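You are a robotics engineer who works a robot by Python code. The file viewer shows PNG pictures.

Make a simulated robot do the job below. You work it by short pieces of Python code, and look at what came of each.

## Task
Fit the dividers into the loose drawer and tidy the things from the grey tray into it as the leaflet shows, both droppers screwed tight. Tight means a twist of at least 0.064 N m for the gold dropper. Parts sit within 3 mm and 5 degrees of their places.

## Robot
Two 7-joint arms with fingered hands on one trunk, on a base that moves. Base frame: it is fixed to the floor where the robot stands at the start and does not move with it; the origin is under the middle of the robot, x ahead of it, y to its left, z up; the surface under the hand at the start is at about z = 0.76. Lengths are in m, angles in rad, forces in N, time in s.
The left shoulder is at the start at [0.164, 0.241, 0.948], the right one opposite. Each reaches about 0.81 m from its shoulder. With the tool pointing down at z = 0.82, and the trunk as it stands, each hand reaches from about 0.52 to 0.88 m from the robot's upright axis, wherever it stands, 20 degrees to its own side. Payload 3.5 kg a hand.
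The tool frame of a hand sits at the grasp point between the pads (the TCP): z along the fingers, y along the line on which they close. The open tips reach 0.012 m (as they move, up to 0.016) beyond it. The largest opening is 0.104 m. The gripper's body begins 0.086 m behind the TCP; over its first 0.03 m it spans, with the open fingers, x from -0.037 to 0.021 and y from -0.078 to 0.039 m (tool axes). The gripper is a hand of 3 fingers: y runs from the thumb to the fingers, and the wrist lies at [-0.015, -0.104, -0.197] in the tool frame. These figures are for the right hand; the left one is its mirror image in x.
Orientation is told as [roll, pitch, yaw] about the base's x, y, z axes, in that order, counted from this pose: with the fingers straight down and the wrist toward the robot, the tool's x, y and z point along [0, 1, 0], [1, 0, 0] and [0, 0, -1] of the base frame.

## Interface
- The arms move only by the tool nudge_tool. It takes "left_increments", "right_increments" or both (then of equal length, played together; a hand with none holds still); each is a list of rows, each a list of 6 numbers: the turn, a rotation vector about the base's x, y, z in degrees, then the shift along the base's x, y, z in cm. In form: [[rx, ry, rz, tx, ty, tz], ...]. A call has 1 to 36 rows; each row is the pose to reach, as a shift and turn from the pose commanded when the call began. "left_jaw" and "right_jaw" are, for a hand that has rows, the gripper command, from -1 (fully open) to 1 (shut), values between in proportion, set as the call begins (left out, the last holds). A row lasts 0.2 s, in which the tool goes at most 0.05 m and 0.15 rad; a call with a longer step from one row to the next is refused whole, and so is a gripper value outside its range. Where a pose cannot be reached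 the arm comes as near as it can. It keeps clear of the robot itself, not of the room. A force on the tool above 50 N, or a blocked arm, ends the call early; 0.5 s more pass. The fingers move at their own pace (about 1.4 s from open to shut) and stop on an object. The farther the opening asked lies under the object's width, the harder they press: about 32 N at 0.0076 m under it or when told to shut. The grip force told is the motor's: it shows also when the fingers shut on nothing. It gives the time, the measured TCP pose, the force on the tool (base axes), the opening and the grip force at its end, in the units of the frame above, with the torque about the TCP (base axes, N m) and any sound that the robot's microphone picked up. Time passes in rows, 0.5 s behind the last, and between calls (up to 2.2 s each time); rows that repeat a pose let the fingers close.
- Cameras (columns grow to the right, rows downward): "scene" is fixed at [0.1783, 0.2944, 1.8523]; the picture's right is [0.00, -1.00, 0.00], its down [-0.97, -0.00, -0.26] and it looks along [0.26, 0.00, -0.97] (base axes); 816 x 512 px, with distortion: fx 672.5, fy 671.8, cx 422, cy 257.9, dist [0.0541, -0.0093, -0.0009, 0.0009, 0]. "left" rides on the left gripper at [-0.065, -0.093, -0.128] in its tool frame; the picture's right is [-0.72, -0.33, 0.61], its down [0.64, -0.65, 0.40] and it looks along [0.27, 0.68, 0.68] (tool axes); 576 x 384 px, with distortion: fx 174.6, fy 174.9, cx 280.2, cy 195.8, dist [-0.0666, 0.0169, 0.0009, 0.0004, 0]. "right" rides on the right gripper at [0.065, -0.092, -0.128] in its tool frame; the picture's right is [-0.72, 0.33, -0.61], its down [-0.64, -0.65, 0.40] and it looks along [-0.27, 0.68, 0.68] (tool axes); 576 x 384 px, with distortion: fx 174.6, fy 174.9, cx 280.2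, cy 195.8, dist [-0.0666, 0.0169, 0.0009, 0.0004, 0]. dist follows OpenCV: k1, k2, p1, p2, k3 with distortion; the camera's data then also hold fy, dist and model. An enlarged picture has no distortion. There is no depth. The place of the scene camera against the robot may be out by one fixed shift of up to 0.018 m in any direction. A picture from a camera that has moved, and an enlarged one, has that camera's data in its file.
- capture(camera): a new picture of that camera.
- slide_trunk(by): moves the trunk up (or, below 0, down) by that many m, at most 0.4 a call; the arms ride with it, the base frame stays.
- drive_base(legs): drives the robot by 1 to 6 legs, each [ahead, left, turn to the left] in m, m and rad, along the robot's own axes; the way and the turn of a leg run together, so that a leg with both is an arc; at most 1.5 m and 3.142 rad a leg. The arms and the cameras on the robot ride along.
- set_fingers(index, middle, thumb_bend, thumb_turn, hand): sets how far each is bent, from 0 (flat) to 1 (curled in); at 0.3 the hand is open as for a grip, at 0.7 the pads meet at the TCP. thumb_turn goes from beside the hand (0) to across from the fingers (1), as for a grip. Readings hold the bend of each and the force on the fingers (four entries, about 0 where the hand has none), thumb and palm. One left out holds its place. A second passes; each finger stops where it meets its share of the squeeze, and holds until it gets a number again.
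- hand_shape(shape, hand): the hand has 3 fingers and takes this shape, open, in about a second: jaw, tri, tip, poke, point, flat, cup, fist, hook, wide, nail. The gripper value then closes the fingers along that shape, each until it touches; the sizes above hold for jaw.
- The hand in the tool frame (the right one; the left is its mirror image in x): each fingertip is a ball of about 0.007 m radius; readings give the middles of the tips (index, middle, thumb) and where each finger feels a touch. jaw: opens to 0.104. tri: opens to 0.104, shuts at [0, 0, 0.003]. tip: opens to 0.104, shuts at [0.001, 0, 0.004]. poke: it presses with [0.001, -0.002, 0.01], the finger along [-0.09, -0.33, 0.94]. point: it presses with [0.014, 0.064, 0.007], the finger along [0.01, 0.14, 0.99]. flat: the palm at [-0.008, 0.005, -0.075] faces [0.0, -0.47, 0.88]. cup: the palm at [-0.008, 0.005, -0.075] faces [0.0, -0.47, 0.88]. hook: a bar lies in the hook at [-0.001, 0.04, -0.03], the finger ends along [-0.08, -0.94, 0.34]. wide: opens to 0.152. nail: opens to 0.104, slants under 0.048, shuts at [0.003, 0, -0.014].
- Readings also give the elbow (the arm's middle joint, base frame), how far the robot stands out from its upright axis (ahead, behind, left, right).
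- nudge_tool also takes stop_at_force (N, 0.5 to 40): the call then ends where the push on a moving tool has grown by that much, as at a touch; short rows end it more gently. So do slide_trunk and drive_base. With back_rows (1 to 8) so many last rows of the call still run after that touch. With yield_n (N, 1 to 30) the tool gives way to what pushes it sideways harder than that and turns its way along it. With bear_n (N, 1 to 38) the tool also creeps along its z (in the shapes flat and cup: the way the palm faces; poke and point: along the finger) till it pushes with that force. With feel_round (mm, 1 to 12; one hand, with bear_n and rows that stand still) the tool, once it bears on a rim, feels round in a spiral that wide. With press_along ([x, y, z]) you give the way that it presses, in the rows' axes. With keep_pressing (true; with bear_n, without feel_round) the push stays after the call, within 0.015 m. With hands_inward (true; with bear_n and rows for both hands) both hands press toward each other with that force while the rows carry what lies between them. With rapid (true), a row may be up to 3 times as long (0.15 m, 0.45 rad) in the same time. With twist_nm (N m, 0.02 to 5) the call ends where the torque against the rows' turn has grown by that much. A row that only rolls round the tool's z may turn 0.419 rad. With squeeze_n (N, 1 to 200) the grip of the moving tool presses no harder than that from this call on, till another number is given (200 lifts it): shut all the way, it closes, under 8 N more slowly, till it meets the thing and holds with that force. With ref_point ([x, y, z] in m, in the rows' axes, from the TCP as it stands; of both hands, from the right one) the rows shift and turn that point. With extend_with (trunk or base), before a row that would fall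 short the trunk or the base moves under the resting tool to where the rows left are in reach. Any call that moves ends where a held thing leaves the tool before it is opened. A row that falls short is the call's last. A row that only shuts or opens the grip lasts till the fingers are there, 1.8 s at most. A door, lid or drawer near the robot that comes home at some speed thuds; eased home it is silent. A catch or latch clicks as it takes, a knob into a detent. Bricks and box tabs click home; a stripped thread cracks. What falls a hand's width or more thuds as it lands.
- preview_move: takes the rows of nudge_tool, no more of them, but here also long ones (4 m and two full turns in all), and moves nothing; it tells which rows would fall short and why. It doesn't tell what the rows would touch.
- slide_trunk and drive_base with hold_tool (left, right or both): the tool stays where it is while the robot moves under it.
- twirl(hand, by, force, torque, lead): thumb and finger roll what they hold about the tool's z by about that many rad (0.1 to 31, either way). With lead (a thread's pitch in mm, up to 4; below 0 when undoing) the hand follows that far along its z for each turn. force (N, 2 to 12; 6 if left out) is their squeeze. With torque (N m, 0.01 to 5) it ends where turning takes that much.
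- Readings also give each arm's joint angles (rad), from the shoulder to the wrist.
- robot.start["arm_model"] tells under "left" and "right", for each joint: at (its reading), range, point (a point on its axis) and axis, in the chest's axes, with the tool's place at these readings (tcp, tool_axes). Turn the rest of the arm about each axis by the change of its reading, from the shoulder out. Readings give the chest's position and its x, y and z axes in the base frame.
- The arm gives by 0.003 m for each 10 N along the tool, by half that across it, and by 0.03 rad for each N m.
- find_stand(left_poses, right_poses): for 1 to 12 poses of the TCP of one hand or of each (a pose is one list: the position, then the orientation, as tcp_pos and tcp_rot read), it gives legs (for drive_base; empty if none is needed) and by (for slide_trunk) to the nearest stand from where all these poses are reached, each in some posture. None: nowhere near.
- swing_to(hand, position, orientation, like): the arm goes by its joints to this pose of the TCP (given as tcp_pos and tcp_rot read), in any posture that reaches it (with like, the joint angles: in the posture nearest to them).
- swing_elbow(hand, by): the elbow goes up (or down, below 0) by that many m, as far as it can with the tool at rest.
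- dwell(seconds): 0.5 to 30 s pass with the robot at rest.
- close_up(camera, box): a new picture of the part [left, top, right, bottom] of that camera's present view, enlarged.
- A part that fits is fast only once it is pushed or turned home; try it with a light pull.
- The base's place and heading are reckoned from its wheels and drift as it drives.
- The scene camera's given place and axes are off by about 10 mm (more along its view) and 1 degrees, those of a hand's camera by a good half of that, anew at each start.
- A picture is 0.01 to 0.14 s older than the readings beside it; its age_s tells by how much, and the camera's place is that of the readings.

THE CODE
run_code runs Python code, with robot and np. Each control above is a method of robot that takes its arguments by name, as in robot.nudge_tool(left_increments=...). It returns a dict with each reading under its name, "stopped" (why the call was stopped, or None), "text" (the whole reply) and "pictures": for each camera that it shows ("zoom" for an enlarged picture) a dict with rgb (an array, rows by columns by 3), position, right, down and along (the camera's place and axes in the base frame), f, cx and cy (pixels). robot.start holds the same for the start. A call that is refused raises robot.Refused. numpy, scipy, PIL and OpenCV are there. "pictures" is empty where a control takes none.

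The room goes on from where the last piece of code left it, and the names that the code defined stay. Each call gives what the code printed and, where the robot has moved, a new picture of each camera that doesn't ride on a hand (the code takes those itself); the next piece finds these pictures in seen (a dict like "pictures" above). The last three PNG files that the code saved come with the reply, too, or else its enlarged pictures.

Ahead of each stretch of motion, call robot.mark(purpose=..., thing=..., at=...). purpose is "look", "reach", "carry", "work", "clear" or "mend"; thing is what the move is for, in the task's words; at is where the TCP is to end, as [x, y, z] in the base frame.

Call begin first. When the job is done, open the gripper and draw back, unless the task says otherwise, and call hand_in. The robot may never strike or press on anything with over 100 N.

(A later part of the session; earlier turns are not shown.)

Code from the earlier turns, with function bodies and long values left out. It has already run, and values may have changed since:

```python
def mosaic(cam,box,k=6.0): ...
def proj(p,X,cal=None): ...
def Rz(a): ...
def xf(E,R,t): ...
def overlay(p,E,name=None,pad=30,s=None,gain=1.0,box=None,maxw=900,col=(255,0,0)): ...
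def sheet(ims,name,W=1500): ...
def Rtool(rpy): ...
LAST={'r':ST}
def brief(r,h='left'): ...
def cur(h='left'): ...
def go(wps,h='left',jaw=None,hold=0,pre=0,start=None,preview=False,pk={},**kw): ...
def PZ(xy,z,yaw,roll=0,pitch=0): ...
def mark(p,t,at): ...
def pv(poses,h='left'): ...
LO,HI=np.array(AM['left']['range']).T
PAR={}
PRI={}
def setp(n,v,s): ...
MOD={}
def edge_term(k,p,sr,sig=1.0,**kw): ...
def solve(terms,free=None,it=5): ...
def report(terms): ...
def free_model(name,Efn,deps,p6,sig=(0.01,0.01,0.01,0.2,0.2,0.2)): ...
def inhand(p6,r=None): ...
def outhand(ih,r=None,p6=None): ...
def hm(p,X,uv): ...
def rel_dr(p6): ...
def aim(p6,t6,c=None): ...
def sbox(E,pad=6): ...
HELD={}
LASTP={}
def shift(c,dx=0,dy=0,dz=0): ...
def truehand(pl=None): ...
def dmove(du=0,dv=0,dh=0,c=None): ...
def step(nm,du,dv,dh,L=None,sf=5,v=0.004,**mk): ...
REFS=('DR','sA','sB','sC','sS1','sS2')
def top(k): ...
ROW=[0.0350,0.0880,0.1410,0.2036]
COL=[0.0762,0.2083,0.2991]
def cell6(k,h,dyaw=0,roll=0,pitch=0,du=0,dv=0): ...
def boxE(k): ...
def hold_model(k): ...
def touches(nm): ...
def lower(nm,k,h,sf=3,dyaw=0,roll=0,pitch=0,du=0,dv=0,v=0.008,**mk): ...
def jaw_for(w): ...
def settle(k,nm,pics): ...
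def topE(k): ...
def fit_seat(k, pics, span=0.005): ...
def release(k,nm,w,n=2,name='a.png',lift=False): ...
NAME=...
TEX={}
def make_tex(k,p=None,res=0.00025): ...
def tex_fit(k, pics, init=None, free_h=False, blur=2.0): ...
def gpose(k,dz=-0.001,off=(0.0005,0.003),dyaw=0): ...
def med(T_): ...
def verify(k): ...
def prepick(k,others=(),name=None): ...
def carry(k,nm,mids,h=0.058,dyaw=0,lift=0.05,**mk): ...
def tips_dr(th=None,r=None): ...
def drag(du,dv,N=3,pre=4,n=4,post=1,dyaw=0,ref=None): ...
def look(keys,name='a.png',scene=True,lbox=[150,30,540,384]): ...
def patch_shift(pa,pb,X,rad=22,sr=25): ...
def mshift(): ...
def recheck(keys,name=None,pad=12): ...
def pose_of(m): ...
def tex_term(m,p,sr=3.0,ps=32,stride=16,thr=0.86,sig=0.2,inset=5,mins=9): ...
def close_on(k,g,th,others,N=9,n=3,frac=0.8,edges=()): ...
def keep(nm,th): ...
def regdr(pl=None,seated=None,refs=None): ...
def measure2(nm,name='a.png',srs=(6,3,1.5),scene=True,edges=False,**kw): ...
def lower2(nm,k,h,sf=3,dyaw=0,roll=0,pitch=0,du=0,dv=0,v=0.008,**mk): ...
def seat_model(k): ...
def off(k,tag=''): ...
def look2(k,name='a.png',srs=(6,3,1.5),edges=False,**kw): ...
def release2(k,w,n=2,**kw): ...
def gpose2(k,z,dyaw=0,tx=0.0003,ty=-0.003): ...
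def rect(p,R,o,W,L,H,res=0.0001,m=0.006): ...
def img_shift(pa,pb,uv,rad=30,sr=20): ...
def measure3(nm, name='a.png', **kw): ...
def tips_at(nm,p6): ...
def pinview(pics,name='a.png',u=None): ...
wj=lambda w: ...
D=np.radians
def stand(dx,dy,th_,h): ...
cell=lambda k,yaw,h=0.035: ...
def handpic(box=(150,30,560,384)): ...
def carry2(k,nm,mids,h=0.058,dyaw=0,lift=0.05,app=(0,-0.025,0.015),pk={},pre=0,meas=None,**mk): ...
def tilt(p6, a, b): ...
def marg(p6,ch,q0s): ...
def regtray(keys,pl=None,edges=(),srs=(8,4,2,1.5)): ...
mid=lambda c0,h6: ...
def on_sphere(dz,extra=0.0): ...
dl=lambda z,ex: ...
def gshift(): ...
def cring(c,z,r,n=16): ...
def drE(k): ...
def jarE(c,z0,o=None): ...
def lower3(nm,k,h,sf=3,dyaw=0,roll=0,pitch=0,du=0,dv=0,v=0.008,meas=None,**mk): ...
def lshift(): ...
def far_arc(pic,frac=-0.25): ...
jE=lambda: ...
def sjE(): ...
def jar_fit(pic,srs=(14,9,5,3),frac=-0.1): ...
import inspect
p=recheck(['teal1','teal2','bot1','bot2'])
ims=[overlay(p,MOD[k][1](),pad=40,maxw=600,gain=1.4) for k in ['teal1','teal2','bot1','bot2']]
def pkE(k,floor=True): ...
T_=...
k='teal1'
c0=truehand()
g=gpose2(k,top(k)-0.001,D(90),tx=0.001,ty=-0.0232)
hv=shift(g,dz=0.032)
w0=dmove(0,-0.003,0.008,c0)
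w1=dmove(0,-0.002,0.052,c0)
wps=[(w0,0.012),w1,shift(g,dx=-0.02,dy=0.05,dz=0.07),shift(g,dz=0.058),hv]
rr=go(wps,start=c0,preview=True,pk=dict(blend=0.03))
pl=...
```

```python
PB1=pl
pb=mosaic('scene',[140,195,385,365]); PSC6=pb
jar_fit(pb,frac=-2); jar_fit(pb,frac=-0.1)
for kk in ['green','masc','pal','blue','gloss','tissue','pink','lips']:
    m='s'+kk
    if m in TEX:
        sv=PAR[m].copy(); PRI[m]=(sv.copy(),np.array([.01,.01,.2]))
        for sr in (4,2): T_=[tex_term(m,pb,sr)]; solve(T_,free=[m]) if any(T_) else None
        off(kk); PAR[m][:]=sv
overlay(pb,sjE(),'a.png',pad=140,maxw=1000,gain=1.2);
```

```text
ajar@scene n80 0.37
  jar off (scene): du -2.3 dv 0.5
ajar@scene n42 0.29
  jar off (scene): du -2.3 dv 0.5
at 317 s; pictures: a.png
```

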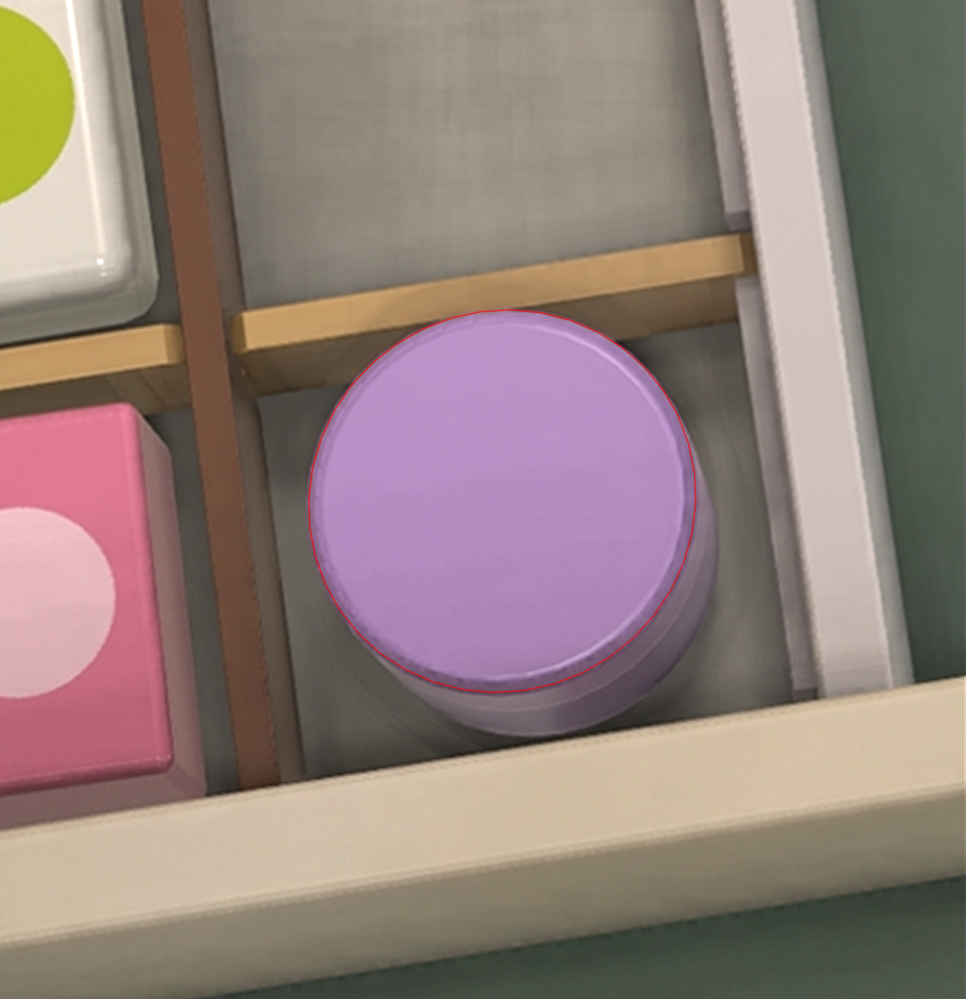

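```python
for kk in ['sA','sB','sC','sS1','sS2']:
    E=MOD[kk][1](); X=np.array([rel_dr(np.r_[e[i],0,0,0])[:3] for e in E for i in (0,1)]); print(kk,MOD[kk][0],X.min(0),X.max(0))
print([ (k_,np.round(PAR[k_],4)) for k_ in PAR if k_.startswith('DR') or k_.startswith('L') or 'lin' in k_.lower()])
print(ROW,COL, list(TEX.keys()), [k for k in MOD])
E=MOD['DR'][1](); X=np.array([[rel_dr(np.r_[e[i],0,0,0])[:3] for i in (0,1)] for e in E]); print(X.round(1).tolist())
```

```text
sA ['sA', 'DRp'] [66.02  0.16  0.  ] [ 70.93 332.72  27.54]
sB ['sB', 'DRp'] [104.9    0.28   0.  ] [109.81 332.84  27.54]
sC ['sC', 'DRp'] [171.72   0.31   0.  ] [176.62 332.87  27.54]
sS1 ['sS1', 'DRp'] [  0.81 148.35   0.  ] [233.81 153.25  27.54]
sS2 ['sS2', 'DRp'] [  0.98 263.09   0.  ] [233.97 268.    27.54]
[('DR', array([0.5071, 0.7612, 0.1772, 0.2319, 0.332 , 0.0108, 0.8219, 0.8047, 0.0018, 0.7733, 0.0662, 0.105 , 0.1717, 0.1487, 0.2632, 0.0059, 0.8308, 0.0131])), ('DRp', array([0.5083, 0.7638, 0.1749, 0.7714])), ('DRs', array([0.2347, 0.3345, 0.0086, 0.0461, 0.0311, 0.0043, 0.0687, 0.1076, 0.1744, 0.1514, 0.2658, 0.0059, 0.0565, 0.0131]))]
[0.035, 0.088, 0.141, 0.2036] [0.0762, 0.2083, 0.2991] ['green', 'blue', 'pal', 'tissue', 'clear', 'pink', 'masc', 'gloss', 'lips', 'teal1', 'teal2', 'bot1', 'bot2'] ['A', 'B', 'S1', 'S2', 'C', 'green', 'blue', 'pal', 'tissue', 'clear', 'pink', 'masc', 'gloss', 'lips', 'teal1', 'teal2', 'bot1', 'bot2', 'DR', 'fA', 'fB', 'sA', 'sB', 'fC', 'sC', 'fS1', 'sS1', 'fS2', 'sS2', 'fgreen', 'sgreen', 'tgreen', 'fmasc', 'smasc', 'tmasc', 'fpal', 'spal', 'fclear', 'sclear', 'fblue', 'sblue', 'ftissue', 'stissue', 'fgloss', 'sgloss', 'dr1', 'dr2', 'fpink', 'spink', 'jar', 'flips', 'slips', 'cjar', 'ajar', 'fjar', 'sjar', 'kteal1', 'kteal2']
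[[[-8.6, -4.6, 46.1], [-8.6, 339.1, 46.1]], [[0.0, 4.0, 46.1], [0.0, 330.5, 46.1]], [[-4.6, -8.6, 46.1], [220.7, -8.6, 46.1]], [[4.0, -0.0, 46.1], [220.7, -0.0, 46.1]], [[-4.6, 343.1, 46.1], [220.7, 343.1, 46.1]], [[4.0, 334.5, 46.1], [220.7, 334.5, 46.1]], [[234.7, -10.0, 56.5], [234.7, 344.5, 56.5]], [[247.8, -10.0, 56.5], [247.8, 344.5, 56.5]], [[8.0, 4.3, 31.1], [61.8, 4.3, 31.1]], [[8.0, 0.0, 31.1], [61.8, -0.0, 31.1]], [[75.6, 4.3, 31.1], [100.7, 4.3, 31.1]], [[75.6, -0.0, 31.1], [100.7, -0.0, 31.1]], [[114.5, 4.3, 31.1], [167.4, 4.3, 31.1]], [[114.5, -0.0, 31.1], [167.4, -0.0, 31.1]], [[181.3, 4.3, 31.1], [218.7, 4.3, 31.1]], [[181.3, -0.0, 31.1], [218.7, 0.0, 31.1]], [[65.8, 4.3, 2.0], [65.8, 4.3, 27.1]], [[71.6, 4.3, 2.0], [71.6, 4.3, 27.1]], [[104.7, 4.3, 2.0], [104.7, 4.3, 27.1]], [[110.5, 4.3, 2.0], [110.5, 4.3, 27.1]], [[171.4, 4.3, 2.0], [171.4, 4.3, 27.1]], [[177.3, 4.3, 2.0], [177.3, 4.3, 27.1]], [[4.3, 8.0, 31.1], [4.3, 144.4, 31.1]], [[-0.0, 8.0, 31.1], [0.0, 144.4, 31.1]], [[4.3, 158.3, 31.1], [4.3, 258.9, 31.1]], [[0.0, 158.3, 31.1], [-0.0, 258.9, 31.1]], [[4.3, 272.8, 31.1], [4.3, 326.5, 31.1]], [[-0.0, 272.8, 31.1], [-0.0, 326.5, 31.1]], [[4.3, 148.4, 2.0], [4.3, 148.4, 27.1]], [[4.3, 154.3, 2.0], [4.3, 154.3, 27.1]], [[4.3, 262.9, 2.0], [4.3, 262.9, 27.1]], [[4.3, 268.8, 2.0], [4.3, 268.8, 27.1]], [[8.0, 330.2, 31.1], [61.8, 330.2, 31.1]], [[75.6, 330.2, 31.1], [100.7, 330.2, 31.1]], [[114.5, 330.2, 31.1], [167.4, 330.2, 31.1]], [[181.3, 330.2, 31.1], [218.7, 330.2, 31.1]], [[65.8, 330.2, 2.0], [65.8, 330.2, 27.1]], [[71.6, 330.2, 2.0], [71.6, 330.2, 27.1]], [[104.7, 330.2, 2.0], [104.7, 330.2, 27.1]], [[110.5, 330.2, 2.0], [110.5, 330.2, 27.1]], [[171.4, 330.2, 2.0], [171.4, 330.2, 27.1]], [[177.3, 330.2, 2.0], [177.3, 330.2, 27.1]]]
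at 317 s; pictures: none, as the robot has not moved
```

```python
k='teal1'; pl,th=regtray(['teal1'],pl=PB1,edges=('kteal1',)); LASTP['l']=pl
c0=truehand(); print(((g-c0)*1000).round(1))
r=go([shift(g,dz=0.016),g],start=c0,jaw=jaw_for(0.023),pk=dict(v=0.012,blend=0.006,vend=0.002),stop_at_force=3)
pl,th=regtray(['teal1'],edges=('kteal1',)); print(((g-th)*1000).round(1))
q=PAR['p'+k]; tp=(np.array(LAST['r']['left_fingertips'])@Rtool(th[3:]).T+th[:3]-np.r_[q[:2],PAR['zt'][0]])@Rz(q[2]); print((tp*1000).round(1))
overlay(pl,MOD[k][1]()+MOD['k'+k][1](),'a.png',pad=160,maxw=1100,gain=1.4);
```

```text
Tteal1@a135 n92 0.04; kteal1@a135 n38 0.65
  true-read mm [ 0.3 -2.9  1.4 -1.4 -0.9 -4. ]
[  1.6  -1.  -36.9  -4.6   0.9  -1.3]
4 rows t 319.2 stop None | pos [0.5819, 0.0323, 0.7935] rot [-0.23  0.11 96.83] F [-0.2, -0.7, 0.0] M [0.0, -0.02, 0.03] w 0.0251 gf 0.1 ff [0.0, 0.0, 0.0, 0.1, 0.0, 0.0]
    left joints allow a turn about the tool's z of: [2.443, -0.349]
    off target mm [ 1.6  1.3 -4.9] deg [-0.23  0.11  0.24] q [1.318, 0.433, -1.766, 0.93, 1.11, -1.62, 2.548]
Tteal1@a136 n70 0.03; kteal1@a136 n19 0.66
  true-read mm [-2.2 -1.4 -0.3 -3.3 -2.3  2.1]
[ 0.6  0.1  5.2  7.3  0.3 -6.4]
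[[  6.4  41.6  20.7]
 [-10.2  41.1  21.3]
 [  1.2   4.1  22.9]]
at 319 s; pictures: scene, a.png
```

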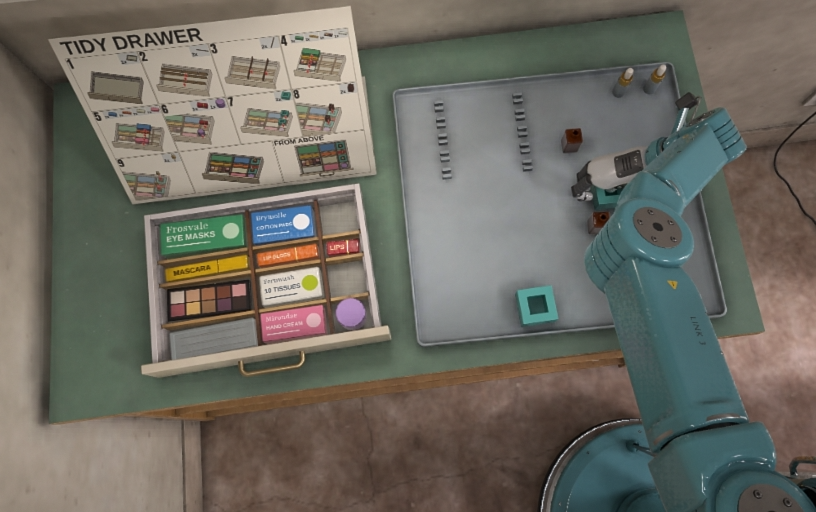

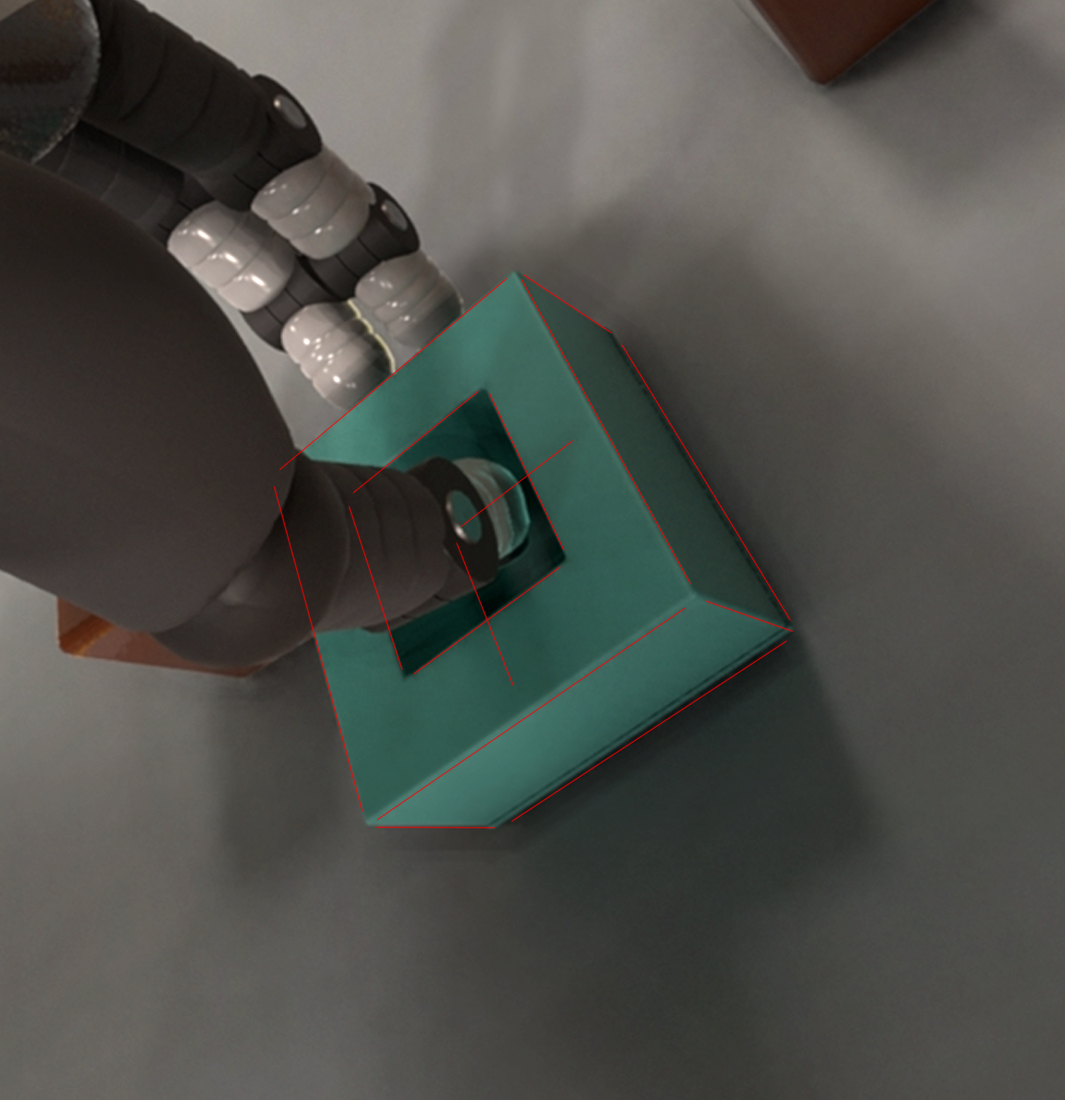

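```python
d=(g-th)[:3]*100
r=robot.nudge_tool(left_increments=[[0,0,0,float(d[0]),float(d[1]),float(d[2]*0.95)]]); brief(r)
pl,th=regtray(['teal1'],edges=('kteal1',)); print(((g-th)*1000).round(1))
tp=(np.array(LAST['r']['left_fingertips'])@Rtool(th[3:]).T+th[:3]-np.r_[q[:2],PAR['zt'][0]])@Rz(q[2]); print((tp*1000).round(1))
PB2=pl; TH2=th.copy(); RD2=cur().copy()
```

```text
t 319.8 stop None | pos [0.5819, 0.0338, 0.7995] rot [-0.34  0.11 96.89] F [-0.8, -0.1, -1.0] M [0.01, 0.03, 0.02] w 0.0253 gf 0.1 ff [0.0, 0.1, 0.0, 0.0, 0.0, 0.0]
    left joints allow a turn about the tool's z of: [3.491, -0.349]
Tteal1@a137 n78 0.02; kteal1@a137 n23 0.61
  true-read mm [-2.6 -1.6 -1.8 -0.9 -0.8  2.4]
[ 1.1 -1.2  0.7  6.9 -1.2 -7.7]
[[  6.1  43.5  24.9]
 [-10.5  42.4  25.8]
 [  1.    5.4  27.4]]
at 320 s; pictures: scene, 2499_zoom.png, 2500_zoom.png, 2501_zoom.png
```

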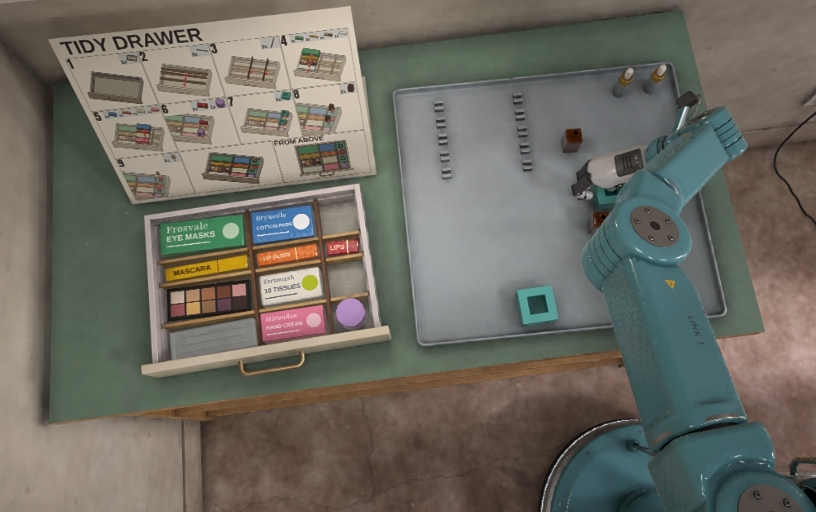

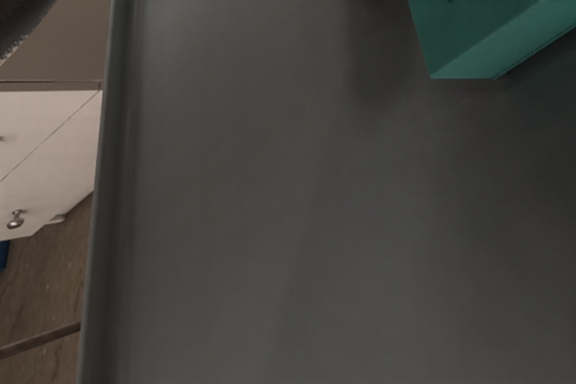

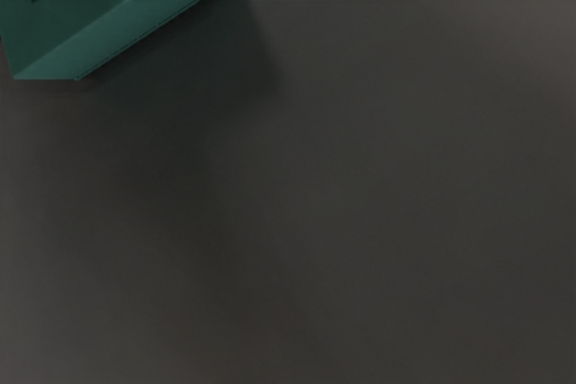

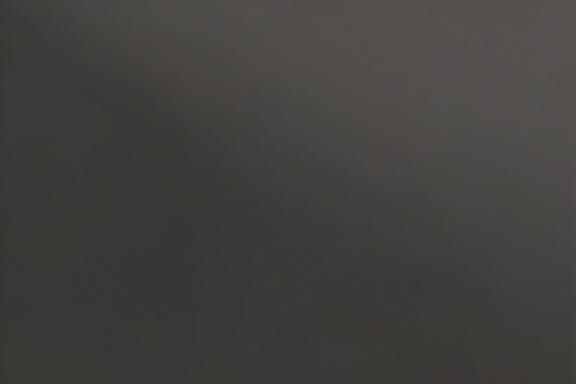

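```python
def tealE(k): return boxE(k)+pkE(k,floor=False)
def same_pic(prev):
    pl=handpic(); a=pl['adjn']; PAR[a][:]=PAR[prev['adjn']]; PRI[a]=(PAR[a].copy(),PRI[a][1]); return pl
def fit_teal(nm,pl,srs=(8,4,2.5),sig=(.004,.004,.002,.05,.05,.05)):
    PRI[nm]=(PAR[nm].copy(),np.array(sig))
    for sr in srs: T_=[edge_term(nm,pl,sr,mask=hm,thr=1.2),tex_term(nm,pl,min(sr,3))]; sd=solve(T_,free=[nm])
    report(T_); return sd
r=robot.nudge_tool(left_increments=[[0,0,0,0.05,-0.1,0]]*3,left_jaw=1.0,squeeze_n=11); brief(r); print(r['left_fingertips'])
pl=same_pic(PB2); th=truehand(pl)
q=PAR['p'+k]; nm=free_model(k,lambda k=k:tealE(k),['d'+k],np.r_[q[:2],PAR['zt'][0],0,0,q[2]]); HELD[nm]=inhand(PAR[nm])
fit_teal(nm,pl); print('moved',((PAR[nm]-np.r_[q[:2],PAR['zt'][0],0,0,q[2]])*1000).round(1)); keep(nm,th); touches(nm)
overlay(pl,MOD[nm][1](),'a.png',pad=160,maxw=1000,gain=1.4);
```

```text
t 320.8 stop None | pos [0.5825, 0.0318, 0.7977] rot [-0.23  0.11 96.83] F [-0.1, 0.3, 1.2] M [-0.01, -0.01, 0.03] w 0.0076 gf 6.1 ff [1.4, 0.3, 0.0, 0.0, 1.4, 0.0]
    left_mean force: [-0.3, 0.19, 0.46] / left_touch: [[-0.0056, 0.0056, 0.0041], [0.0096, 0.0039, 0.0042], [0.0, -0.0096, 0.0048]] / right_mean force: [0.16, -0.08, 0.04] / left joints allow a turn about the tool's z of: [3.491, -0.349]
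[[-0.0062, 0.0115, 0.0042], [0.0113, 0.0096, 0.0041], [-0.0004, -0.0151, 0.0039]]
fteal1@a138 n122 0.35; Tfteal1@a138 n72 0.06
moved [ 0.2 -0.5 -1.3  9.7 24.3 87.6]
  in hand [  1.1 -23.7  31.5] [  0.64   1.8  -85.37]
  tips in thing [[9.3, 34.8, 27.2], [-8.3, 34.3, 26.8], [1.3, 8.7, 27.6]] touch [[8.2, 28.9, 27.4], [-7.1, 28.5, 26.8], [1.4, 14.2, 26.6]]
  tips in drawer [[49.9, 723.0, 22.6], [67.5, 724.0, 22.6], [57.2, 749.2, 22.9]]
at 321 s; pictures: scene, a.png
```

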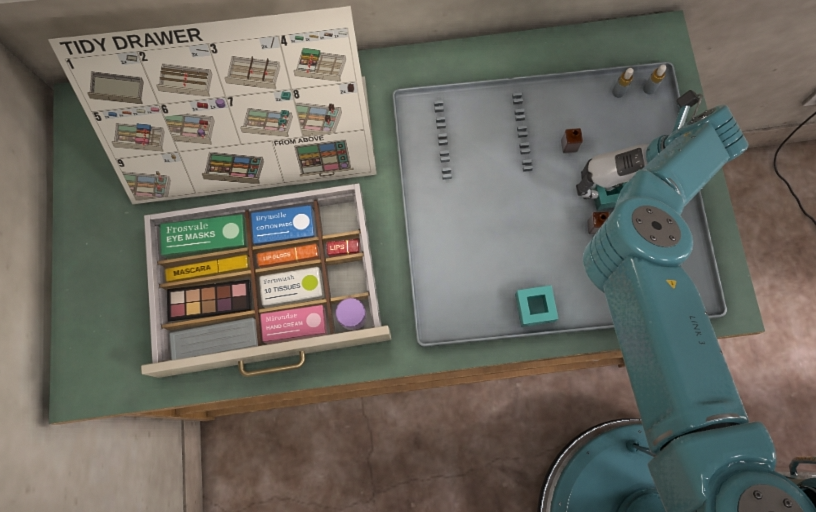

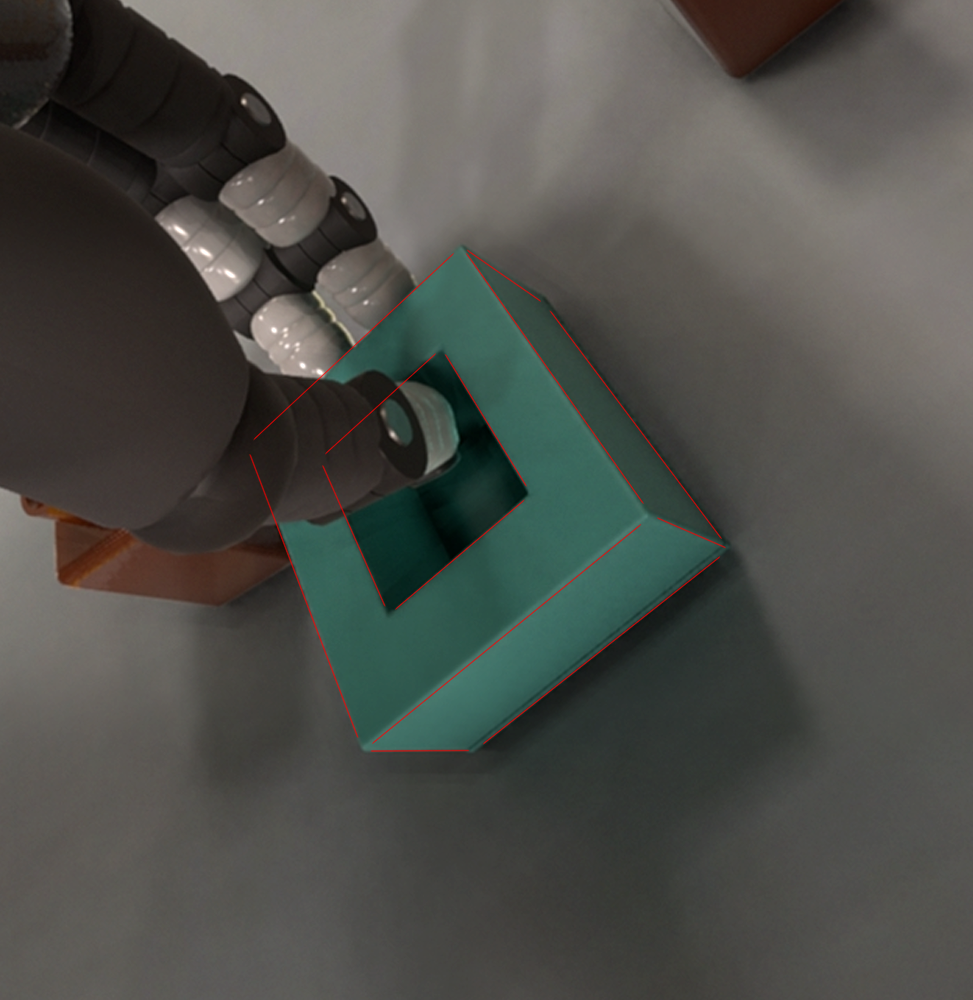

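```python
def measT(nm,name='a.png',fit=True,**kw):
    pl,th=regdr(**kw); PAR[nm][:]=outhand(HELD[nm],p6=th); print('  before',rel_dr(PAR[nm]))
    if fit: fit_teal(nm,pl,srs=(14,8,4,2.5),sig=(.004,.004,.003,.08,.08,.08)); keep(nm,th)
    print('  u,v,h,roll,pitch,yaw',rel_dr(PAR[nm])); touches(nm)
    E=MOD[nm][1](); Er=sum([MOD[k_][1]() for k_ in REFS],[]); ps_=mosaic('scene',sbox(E,14)); LASTP['s']=ps_
    uv=proj(pl,np.array([e[i] for e in E for i in (0,1)])); H,W=pl['rgb'].shape[:2]; pad=150
    sheet([overlay(pl,E+Er,box=[max(0,uv[:,0].min()-pad),max(0,uv[:,1].min()-pad),min(W,uv[:,0].max()+pad),min(H,uv[:,1].max()+pad)],maxw=800,gain=1.3),overlay(ps_,E+Er,maxw=600,gain=1.3)],name,W=1450); return th
th=carry2(k,nm,lambda c0,h6:[np.r_[c0[0]-0.012,c0[1]+0.08,c0[2]+0.075,c0[3:]]],h=0.052,lift=0.06,app=(0,-0.02,0.018),pre=2,meas=measT)
print(LAST['r']['left_mean force'] if 'left_mean force' in LAST['r'] else '')
```

```text
17 rows: every row is in reach

19 rows t 325.1 stop None | pos [0.5282, 0.4886, 0.8563] rot [-1.72  0.57 95.23] F [0.3, -0.6, 0.1] M [0.02, -0.04, 0.01] w 0.009 gf 11.1 ff [5.9, 4.3, 0.0, 0.0, 10.3, 0.0]
    left_touch: [[-0.007, 0.0055, 0.004], [0.0102, 0.0041, 0.0044], [-0.0002, -0.0082, 0.0031]] / left joints allow a turn about the tool's z of: [0.873, -0.175]
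    off target mm [4.4 1.6 1.6] deg [ 0.12  0.08 -0.17] q [1.297, 1.166, -1.782, 0.66, 1.225, -1.03, 1.674]
Tsgreen@a139 n432 0.05; Tstissue@a139 n48 0.00; Tsblue@a139 n98 0.04; Tspink@a139 n280 0.03; DR@a139 n644 0.81; sA@a139 n52 0.58; sB@a139 n57 0.17; sC@a139 n117 0.25; sS1@a139 n60 1.14; sS2@a139 n153 0.47
  true-read mm [-1.3 -5.   0.1  2.4 -4.1  1.1]
  before [ 32.7  302.91  53.57   0.17   0.25  -0.11]
fteal1@a139 n128 0.37; Tfteal1@a139 n80 0.02
  in hand [ -1.2 -24.3  29.9] [ -0.8   -1.   -86.08]
  u,v,h,roll,pitch,yaw [ 30.48 303.73  55.29  -1.25  -2.55  -0.79]
  tips in thing [[8.3, 33.4, 26.2], [-9.3, 33.4, 26.3], [0.6, 10.7, 27.1]] touch [[8.3, 29.0, 26.1], [-9.0, 28.8, 26.0], [0.6, 15.8, 27.0]]
  tips in drawer [[22.9, 269.9, 81.1], [40.4, 269.6, 80.4], [30.9, 292.4, 82.2]]
at 325 s; pictures: scene, a.png
```

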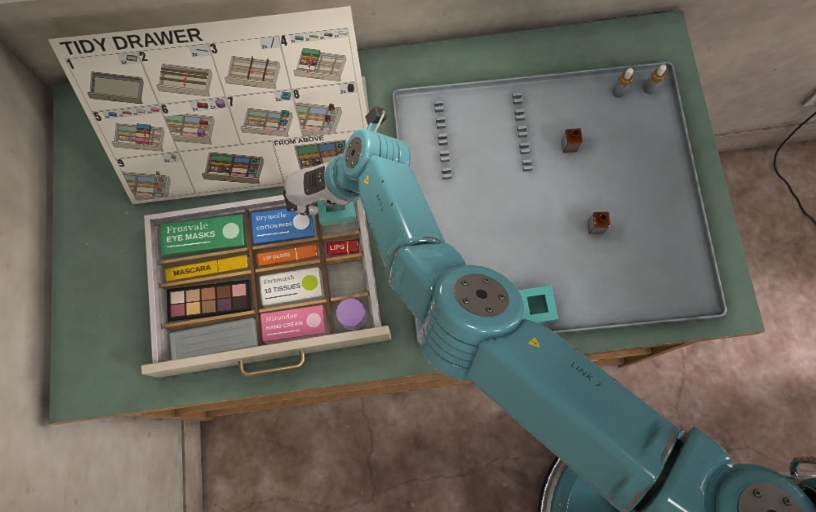

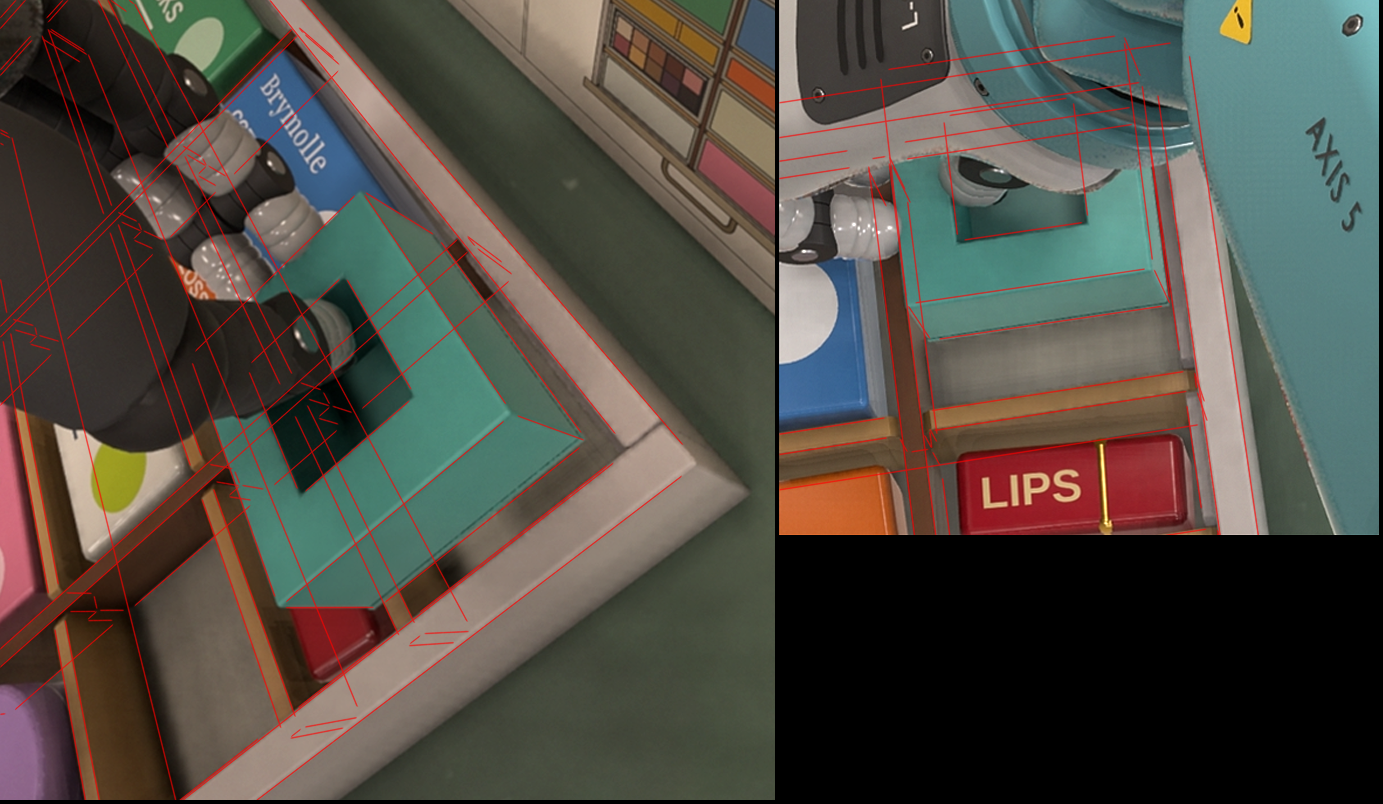

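```python
r=lower3(nm,k,0.035,meas=measT)
```

```text
4 rows: every row is in reach

4 rows t 326.3 stop None | pos [0.5223, 0.4915, 0.8358] rot [ 1.09 -0.57 96.2 ] F [0.5, -0.5, 0.3] M [0.02, 0.04, 0.0] w 0.0087 gf 10.8 ff [5.8, 4.6, 0.0, 0.0, 10.3, 0.0]
    left_touch: [[-0.0069, 0.0063, 0.004], [0.0107, 0.0044, 0.0038], [-0.0001, -0.0077, 0.003]] / left joints allow a turn about the tool's z of: [0.873, 0.0]
    off target mm [-0.4  4.6 -0.8] deg [0.04 0.16 0.1 ] q [1.211, 1.035, -1.756, 0.421, 1.293, -1.012, 1.567]
Tsgreen@a140 n448 0.05; Tstissue@a140 n44 0.00; Tsblue@a140 n130 0.04; Tspink@a140 n270 0.03; DR@a140 n639 0.88; sA@a140 n78 0.50; sB@a140 n52 0.19; sC@a140 n111 0.33; sS1@a140 n41 1.33; sS2@a140 n143 0.33
  true-read mm [-0.5 -3.9  1.7 -1.1 -2.9 -0.6]
  before [ 35.73 298.27  35.86   0.01  -0.02   0.06]
fteal1@a140 n130 0.47; Tfteal1@a140 n80 0.03
  in hand [ -1.6 -24.4  30. ] [ -0.4   -0.81 -85.16]
  u,v,h,roll,pitch,yaw [ 35.36 298.4   35.74   0.43   0.16   0.98]
  tips in thing [[8.4, 33.6, 26.1], [-9.2, 33.9, 26.1], [0.7, 9.6, 27.2]] touch [[8.3, 30.0, 26.1], [-9.4, 29.6, 26.5], [0.3, 16.6, 27.1]]
  tips in drawer [[27.5, 264.9, 62.0], [45.0, 264.9, 62.2], [34.7, 289.0, 63.0]]
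want 35.0 299.09999999999997 hand err [-0.9  0.7  0.9 -0.4 -0.2  1.1]
at 326 s; pictures: scene, a.png
```

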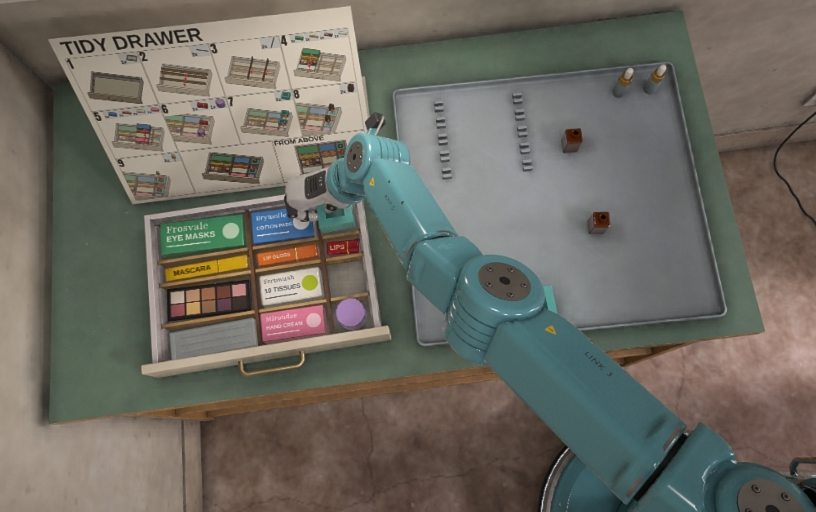

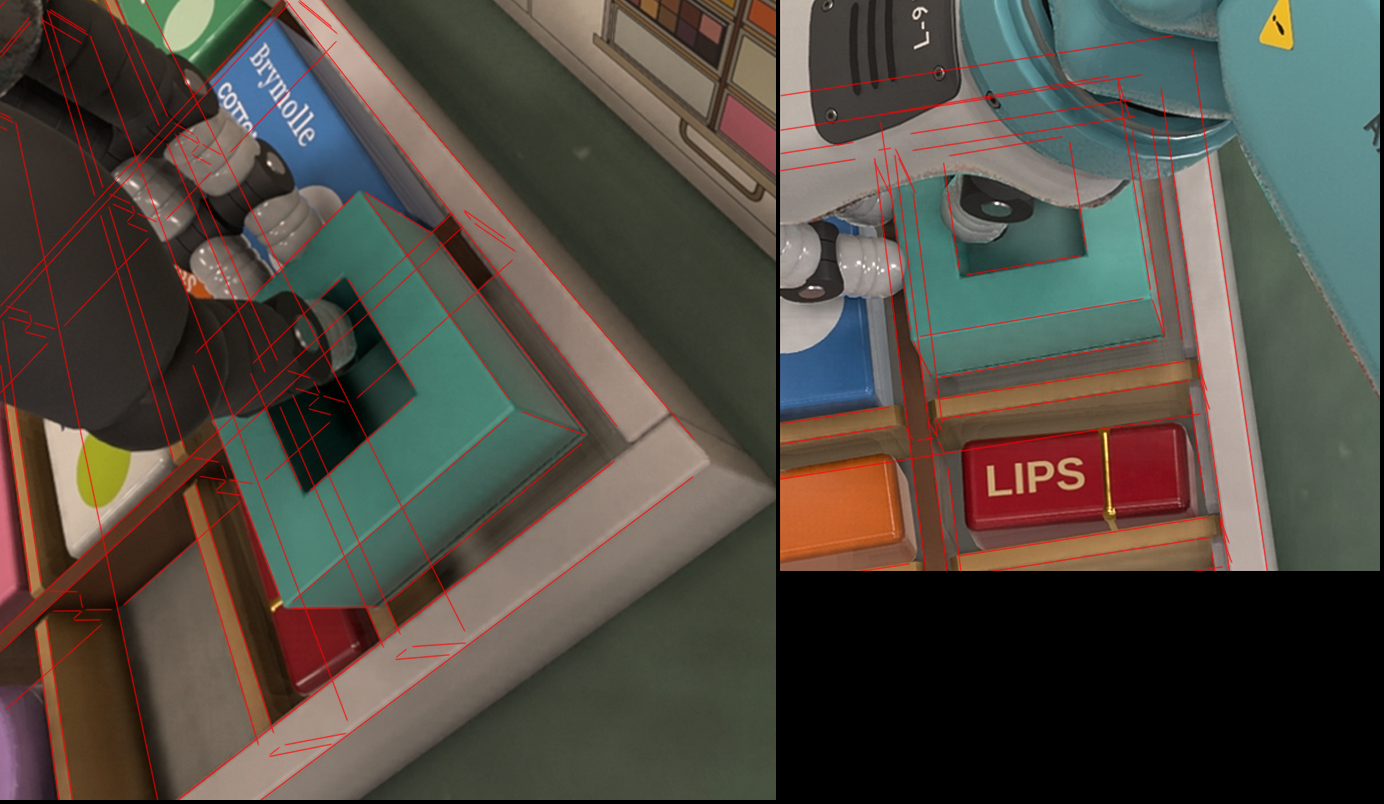

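```python
print(LAST['r']['text'][-420:])
c0=truehand(); w2=aim(PAR[nm],cell6(k,0.012),c0); rr=go([w2],start=c0,preview=True)
```

```text
es: [2.248, 0.304, -1.365, 1.141, -1.716, 1.705, -2.321]
right_elbow: [0.2228, -0.5469, 1.3898]
left joints allow a turn about the tool's z of: [0.873, 0.0]
trunk travel left (down, up): [-0.323, 0.431]
robot x, y, heading: [-0.0085, -0.1825, -0.218]
stands out: [0.634, 0.24, 0.82, 0.376]
chest position: [0.0258, -0.1907, 1.2285]
chest axes: [[0.9697, -0.2183, -0.11], [0.2196, 0.9756, 0.0], [0.1073, -0.0241, 0.9939]]
3 rows: left hand would fall short: row 2, 3 (row 2: the arm is stretched; short by 0.004 m and 0.0 rad; the last pose is in reach with the trunk moved by -0.1 m; with extend_with the robot looks for a place from which the rows are in reach)
at 326 s; pictures: scene
```

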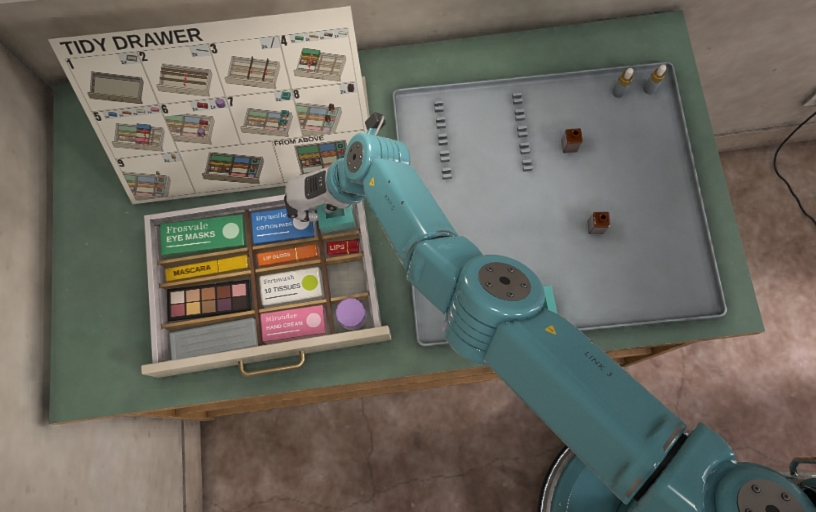

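```python
print(LO,HI)
qn=np.array(LAST['r']['left_joint angles']); qnow=qn
seeds=[qn,np.array([1.318,0.433,-1.766,0.93,1.11,-1.62,2.548]),np.array([1.3,1.6,-2.0,1.6,0.9,-1.1,1.0]),np.array([1.3,0.8,-1.8,1.9,0.9,-1.3,1.0])]
def tryp(p6,h):
    ch=stand(-0.0085,-0.1825,-0.218,h); m,q_=marg(p6,ch,seeds); return m,q_
P_={}
for dy in (0,90,-90): P_['teal2 %d'%dy]=gpose2('teal2',0.799,D(dy),0.001,-0.0232); P_['teal2up %d'%dy]=shift(P_['teal2 %d'%dy],dz=0.05,dx=0.02,dy=0.03)
for b in ('bot1','bot2'):
    for dy in (0,90): P_['%s %d'%(b,dy)]=gpose2(b,0.808,D(dy))
for d_ in ('dr1','dr2'):
    for y in (0,45,90): P_['%s %d'%(d_,y)]=PZ(PAR['p'+d_][:2],0.815,D(y))
for kk in ('teal1','teal2'):
    for y in (10,55,100): P_['cell %s %d'%(kk,y)]=cell(kk,y,0.042)
P_['now low']=w2
for n_,p6 in P_.items():
    print('%-16s'%n_,' | '.join('%5.2f q4 %s'%((lambda o:(o[0],'%.2f'%o[1][3] if o[1] is not None else ' -  '))(tryp(p6,h))) for h in (0.275,0.25,0.225,0.2,0.175)))
```

```text
[-1.1519 -0.4014 -2.5656  0.0349 -2.8623 -2.0071 -3.002 ] [2.9671 2.5656 2.5656 2.5133 2.8623 2.0071 3.002 ]
teal2 0           0.34 q4 2.18 |  0.24 q4 2.27 |  0.15 q4 2.36 |  0.07 q4 2.44 | -0.05 q4 2.51
teal2up 0         0.30 q4 2.21 |  0.22 q4 2.29 |  0.15 q4 2.37 |  0.08 q4 2.43 |  0.02 q4 2.49
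teal2 90          0.14 q4 1.99 |  0.09 q4 2.09 |  0.04 q4 2.18 |  0.02 q4 2.27 |  0.00 q4 2.35
teal2up 90        0.18 q4 2.03 |  0.17 q4 2.12 |  0.15 q4 2.20 |  0.15 q4 2.27 |  0.07 q4 2.34
teal2 -90         0.62 q4 1.80 |  0.62 q4 1.89 |  0.54 q4 1.97 |  0.46 q4 2.05 |  0.39 q4 2.12
teal2up -90       0.62 q4 1.78 |  0.65 q4 1.86 |  0.58 q4 1.93 |  0.52 q4 1.99 |  0.47 q4 2.05
bot1 0            0.94 q4 1.14 |  0.95 q4 1.28 |  0.97 q4 1.39 |  0.99 q4 1.49 |  0.93 q4 1.58
bot1 90          -0.24 q4 0.42 | -0.08 q4 0.44 |  0.44 q4 0.55 |  0.35 q4 0.79 |  0.33 q4 0.95
bot2 0            0.64 q4 1.88 |  0.54 q4 1.98 |  0.44 q4 2.07 |  0.36 q4 2.15 |  0.28 q4 2.23
bot2 90           0.23 q4 1.36 |  0.17 q4 1.48 |  0.12 q4 1.59 |  0.08 q4 1.68 |  0.04 q4 1.77
dr1 0            -0.45 q4 0.14 | -0.17 q4 0.41 |  0.49 q4 0.52 |  0.74 q4 0.77 |  0.90 q4 0.93
dr1 45           -0.61 q4 0.43 | -0.39 q4 0.46 | -0.25 q4 0.10 | -0.06 q4 0.37 |  0.52 q4 0.55
dr1 90           -1.13 q4 0.45 | -0.98 q4 0.18 | -0.81 q4 0.47 | -0.74 q4 0.33 | -0.58 q4 0.43
dr2 0            -0.45 q4 0.44 | -0.37 q4 0.35 | -0.06 q4 0.15 |  0.56 q4 0.59 |  0.77 q4 0.80
dr2 45           -0.71 q4 0.47 | -0.59 q4 0.42 | -0.43 q4 0.10 | -0.24 q4 0.46 | -0.12 q4 0.33
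dr2 90           -1.30 q4 0.45 | -1.17 q4 0.17 | -1.07 q4 0.33 | -0.92 q4 0.37 | -0.80 q4 0.03
cell teal1 10     0.34 q4 0.60 |  0.34 q4 0.78 |  0.33 q4 0.91 |  0.55 q4 1.01 |  0.71 q4 1.09
cell teal1 55     0.75 q4 0.96 |  0.77 q4 1.09 |  0.81 q4 1.19 |  0.85 q4 1.28 |  0.89 q4 1.35
cell teal1 100    0.46 q4 0.49 |  0.71 q4 0.74 |  0.79 q4 0.90 |  0.75 q4 1.02 |  0.68 q4 1.12
cell teal2 10    -9.00 q4  -   |  0.33 q4 1.33 |  0.47 q4 1.40 |  0.60 q4 1.46 |  0.55 q4 1.51
cell teal2 55     0.64 q4 1.49 |  0.68 q4 1.57 |  0.72 q4 1.65 |  0.66 q4 1.71 |  0.59 q4 1.76
cell teal2 100    0.79 q4 1.33 |  0.81 q4 1.43 |  0.77 q4 1.51 |  0.72 q4 1.59 |  0.66 q4 1.65
now low           0.24 q4 0.28 |  0.61 q4 0.64 |  0.79 q4 0.82 |  0.82 q4 0.95 |  0.77 q4 1.05
at 326 s; pictures: none, as the robot has not moved
```

```python
r=robot.slide_trunk(by=-0.05,hold_tool='left'); brief(r); print(r['left_joint angles'],r['chest position'])
th=measT(nm)
```

```text
t 327.8 stop None | pos [0.5217, 0.4909, 0.8349] rot [ 1.03 -0.52 96.31] F [0.6, 0.2, 0.4] M [0.02, 0.02, -0.04] w 0.0087 gf 11.4 ff [5.8, 4.6, 0.0, 0.1, 10.4, 0.1]
    left_touch: [[-0.0062, 0.0058, 0.0039], [0.0117, 0.0045, 0.0038], [0.0002, -0.0084, 0.003]]
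[1.449, 1.26, -1.829, 0.801, 1.164, -1.141, 1.689] [0.0412, -0.195, 1.18]
Tsgreen@a141 n444 0.04; Tstissue@a141 n44 0.00; Tsblue@a141 n134 0.04; Tspink@a141 n268 0.04; DR@a141 n640 0.90; sA@a141 n78 0.43; sB@a141 n54 0.19; sC@a141 n111 0.33; sS1@a141 n39 1.33; sS2@a141 n140 0.40
  true-read mm [ 0.3 -3.6  2.9 -2.2 -4.6 -2.1]
  before [ 35.18 298.68  36.08   0.46   0.03   1.01]
fteal1@a141 n130 0.42; Tfteal1@a141 n78 0.02
  in hand [ -1.6 -24.4  29.9] [ -0.32  -0.75 -85.12]
  u,v,h,roll,pitch,yaw [ 35.12 298.67  36.14   0.53   0.09   1.06]
  tips in thing [[8.3, 33.6, 26.0], [-9.2, 33.9, 26.0], [0.7, 9.7, 27.2]] touch [[7.5, 29.6, 26.1], [-10.5, 29.8, 26.4], [-0.1, 15.9, 27.0]]
  tips in drawer [[27.4, 265.2, 62.4], [44.9, 265.2, 62.5], [34.6, 289.3, 63.4]]
at 328 s; pictures: scene, a.png
```

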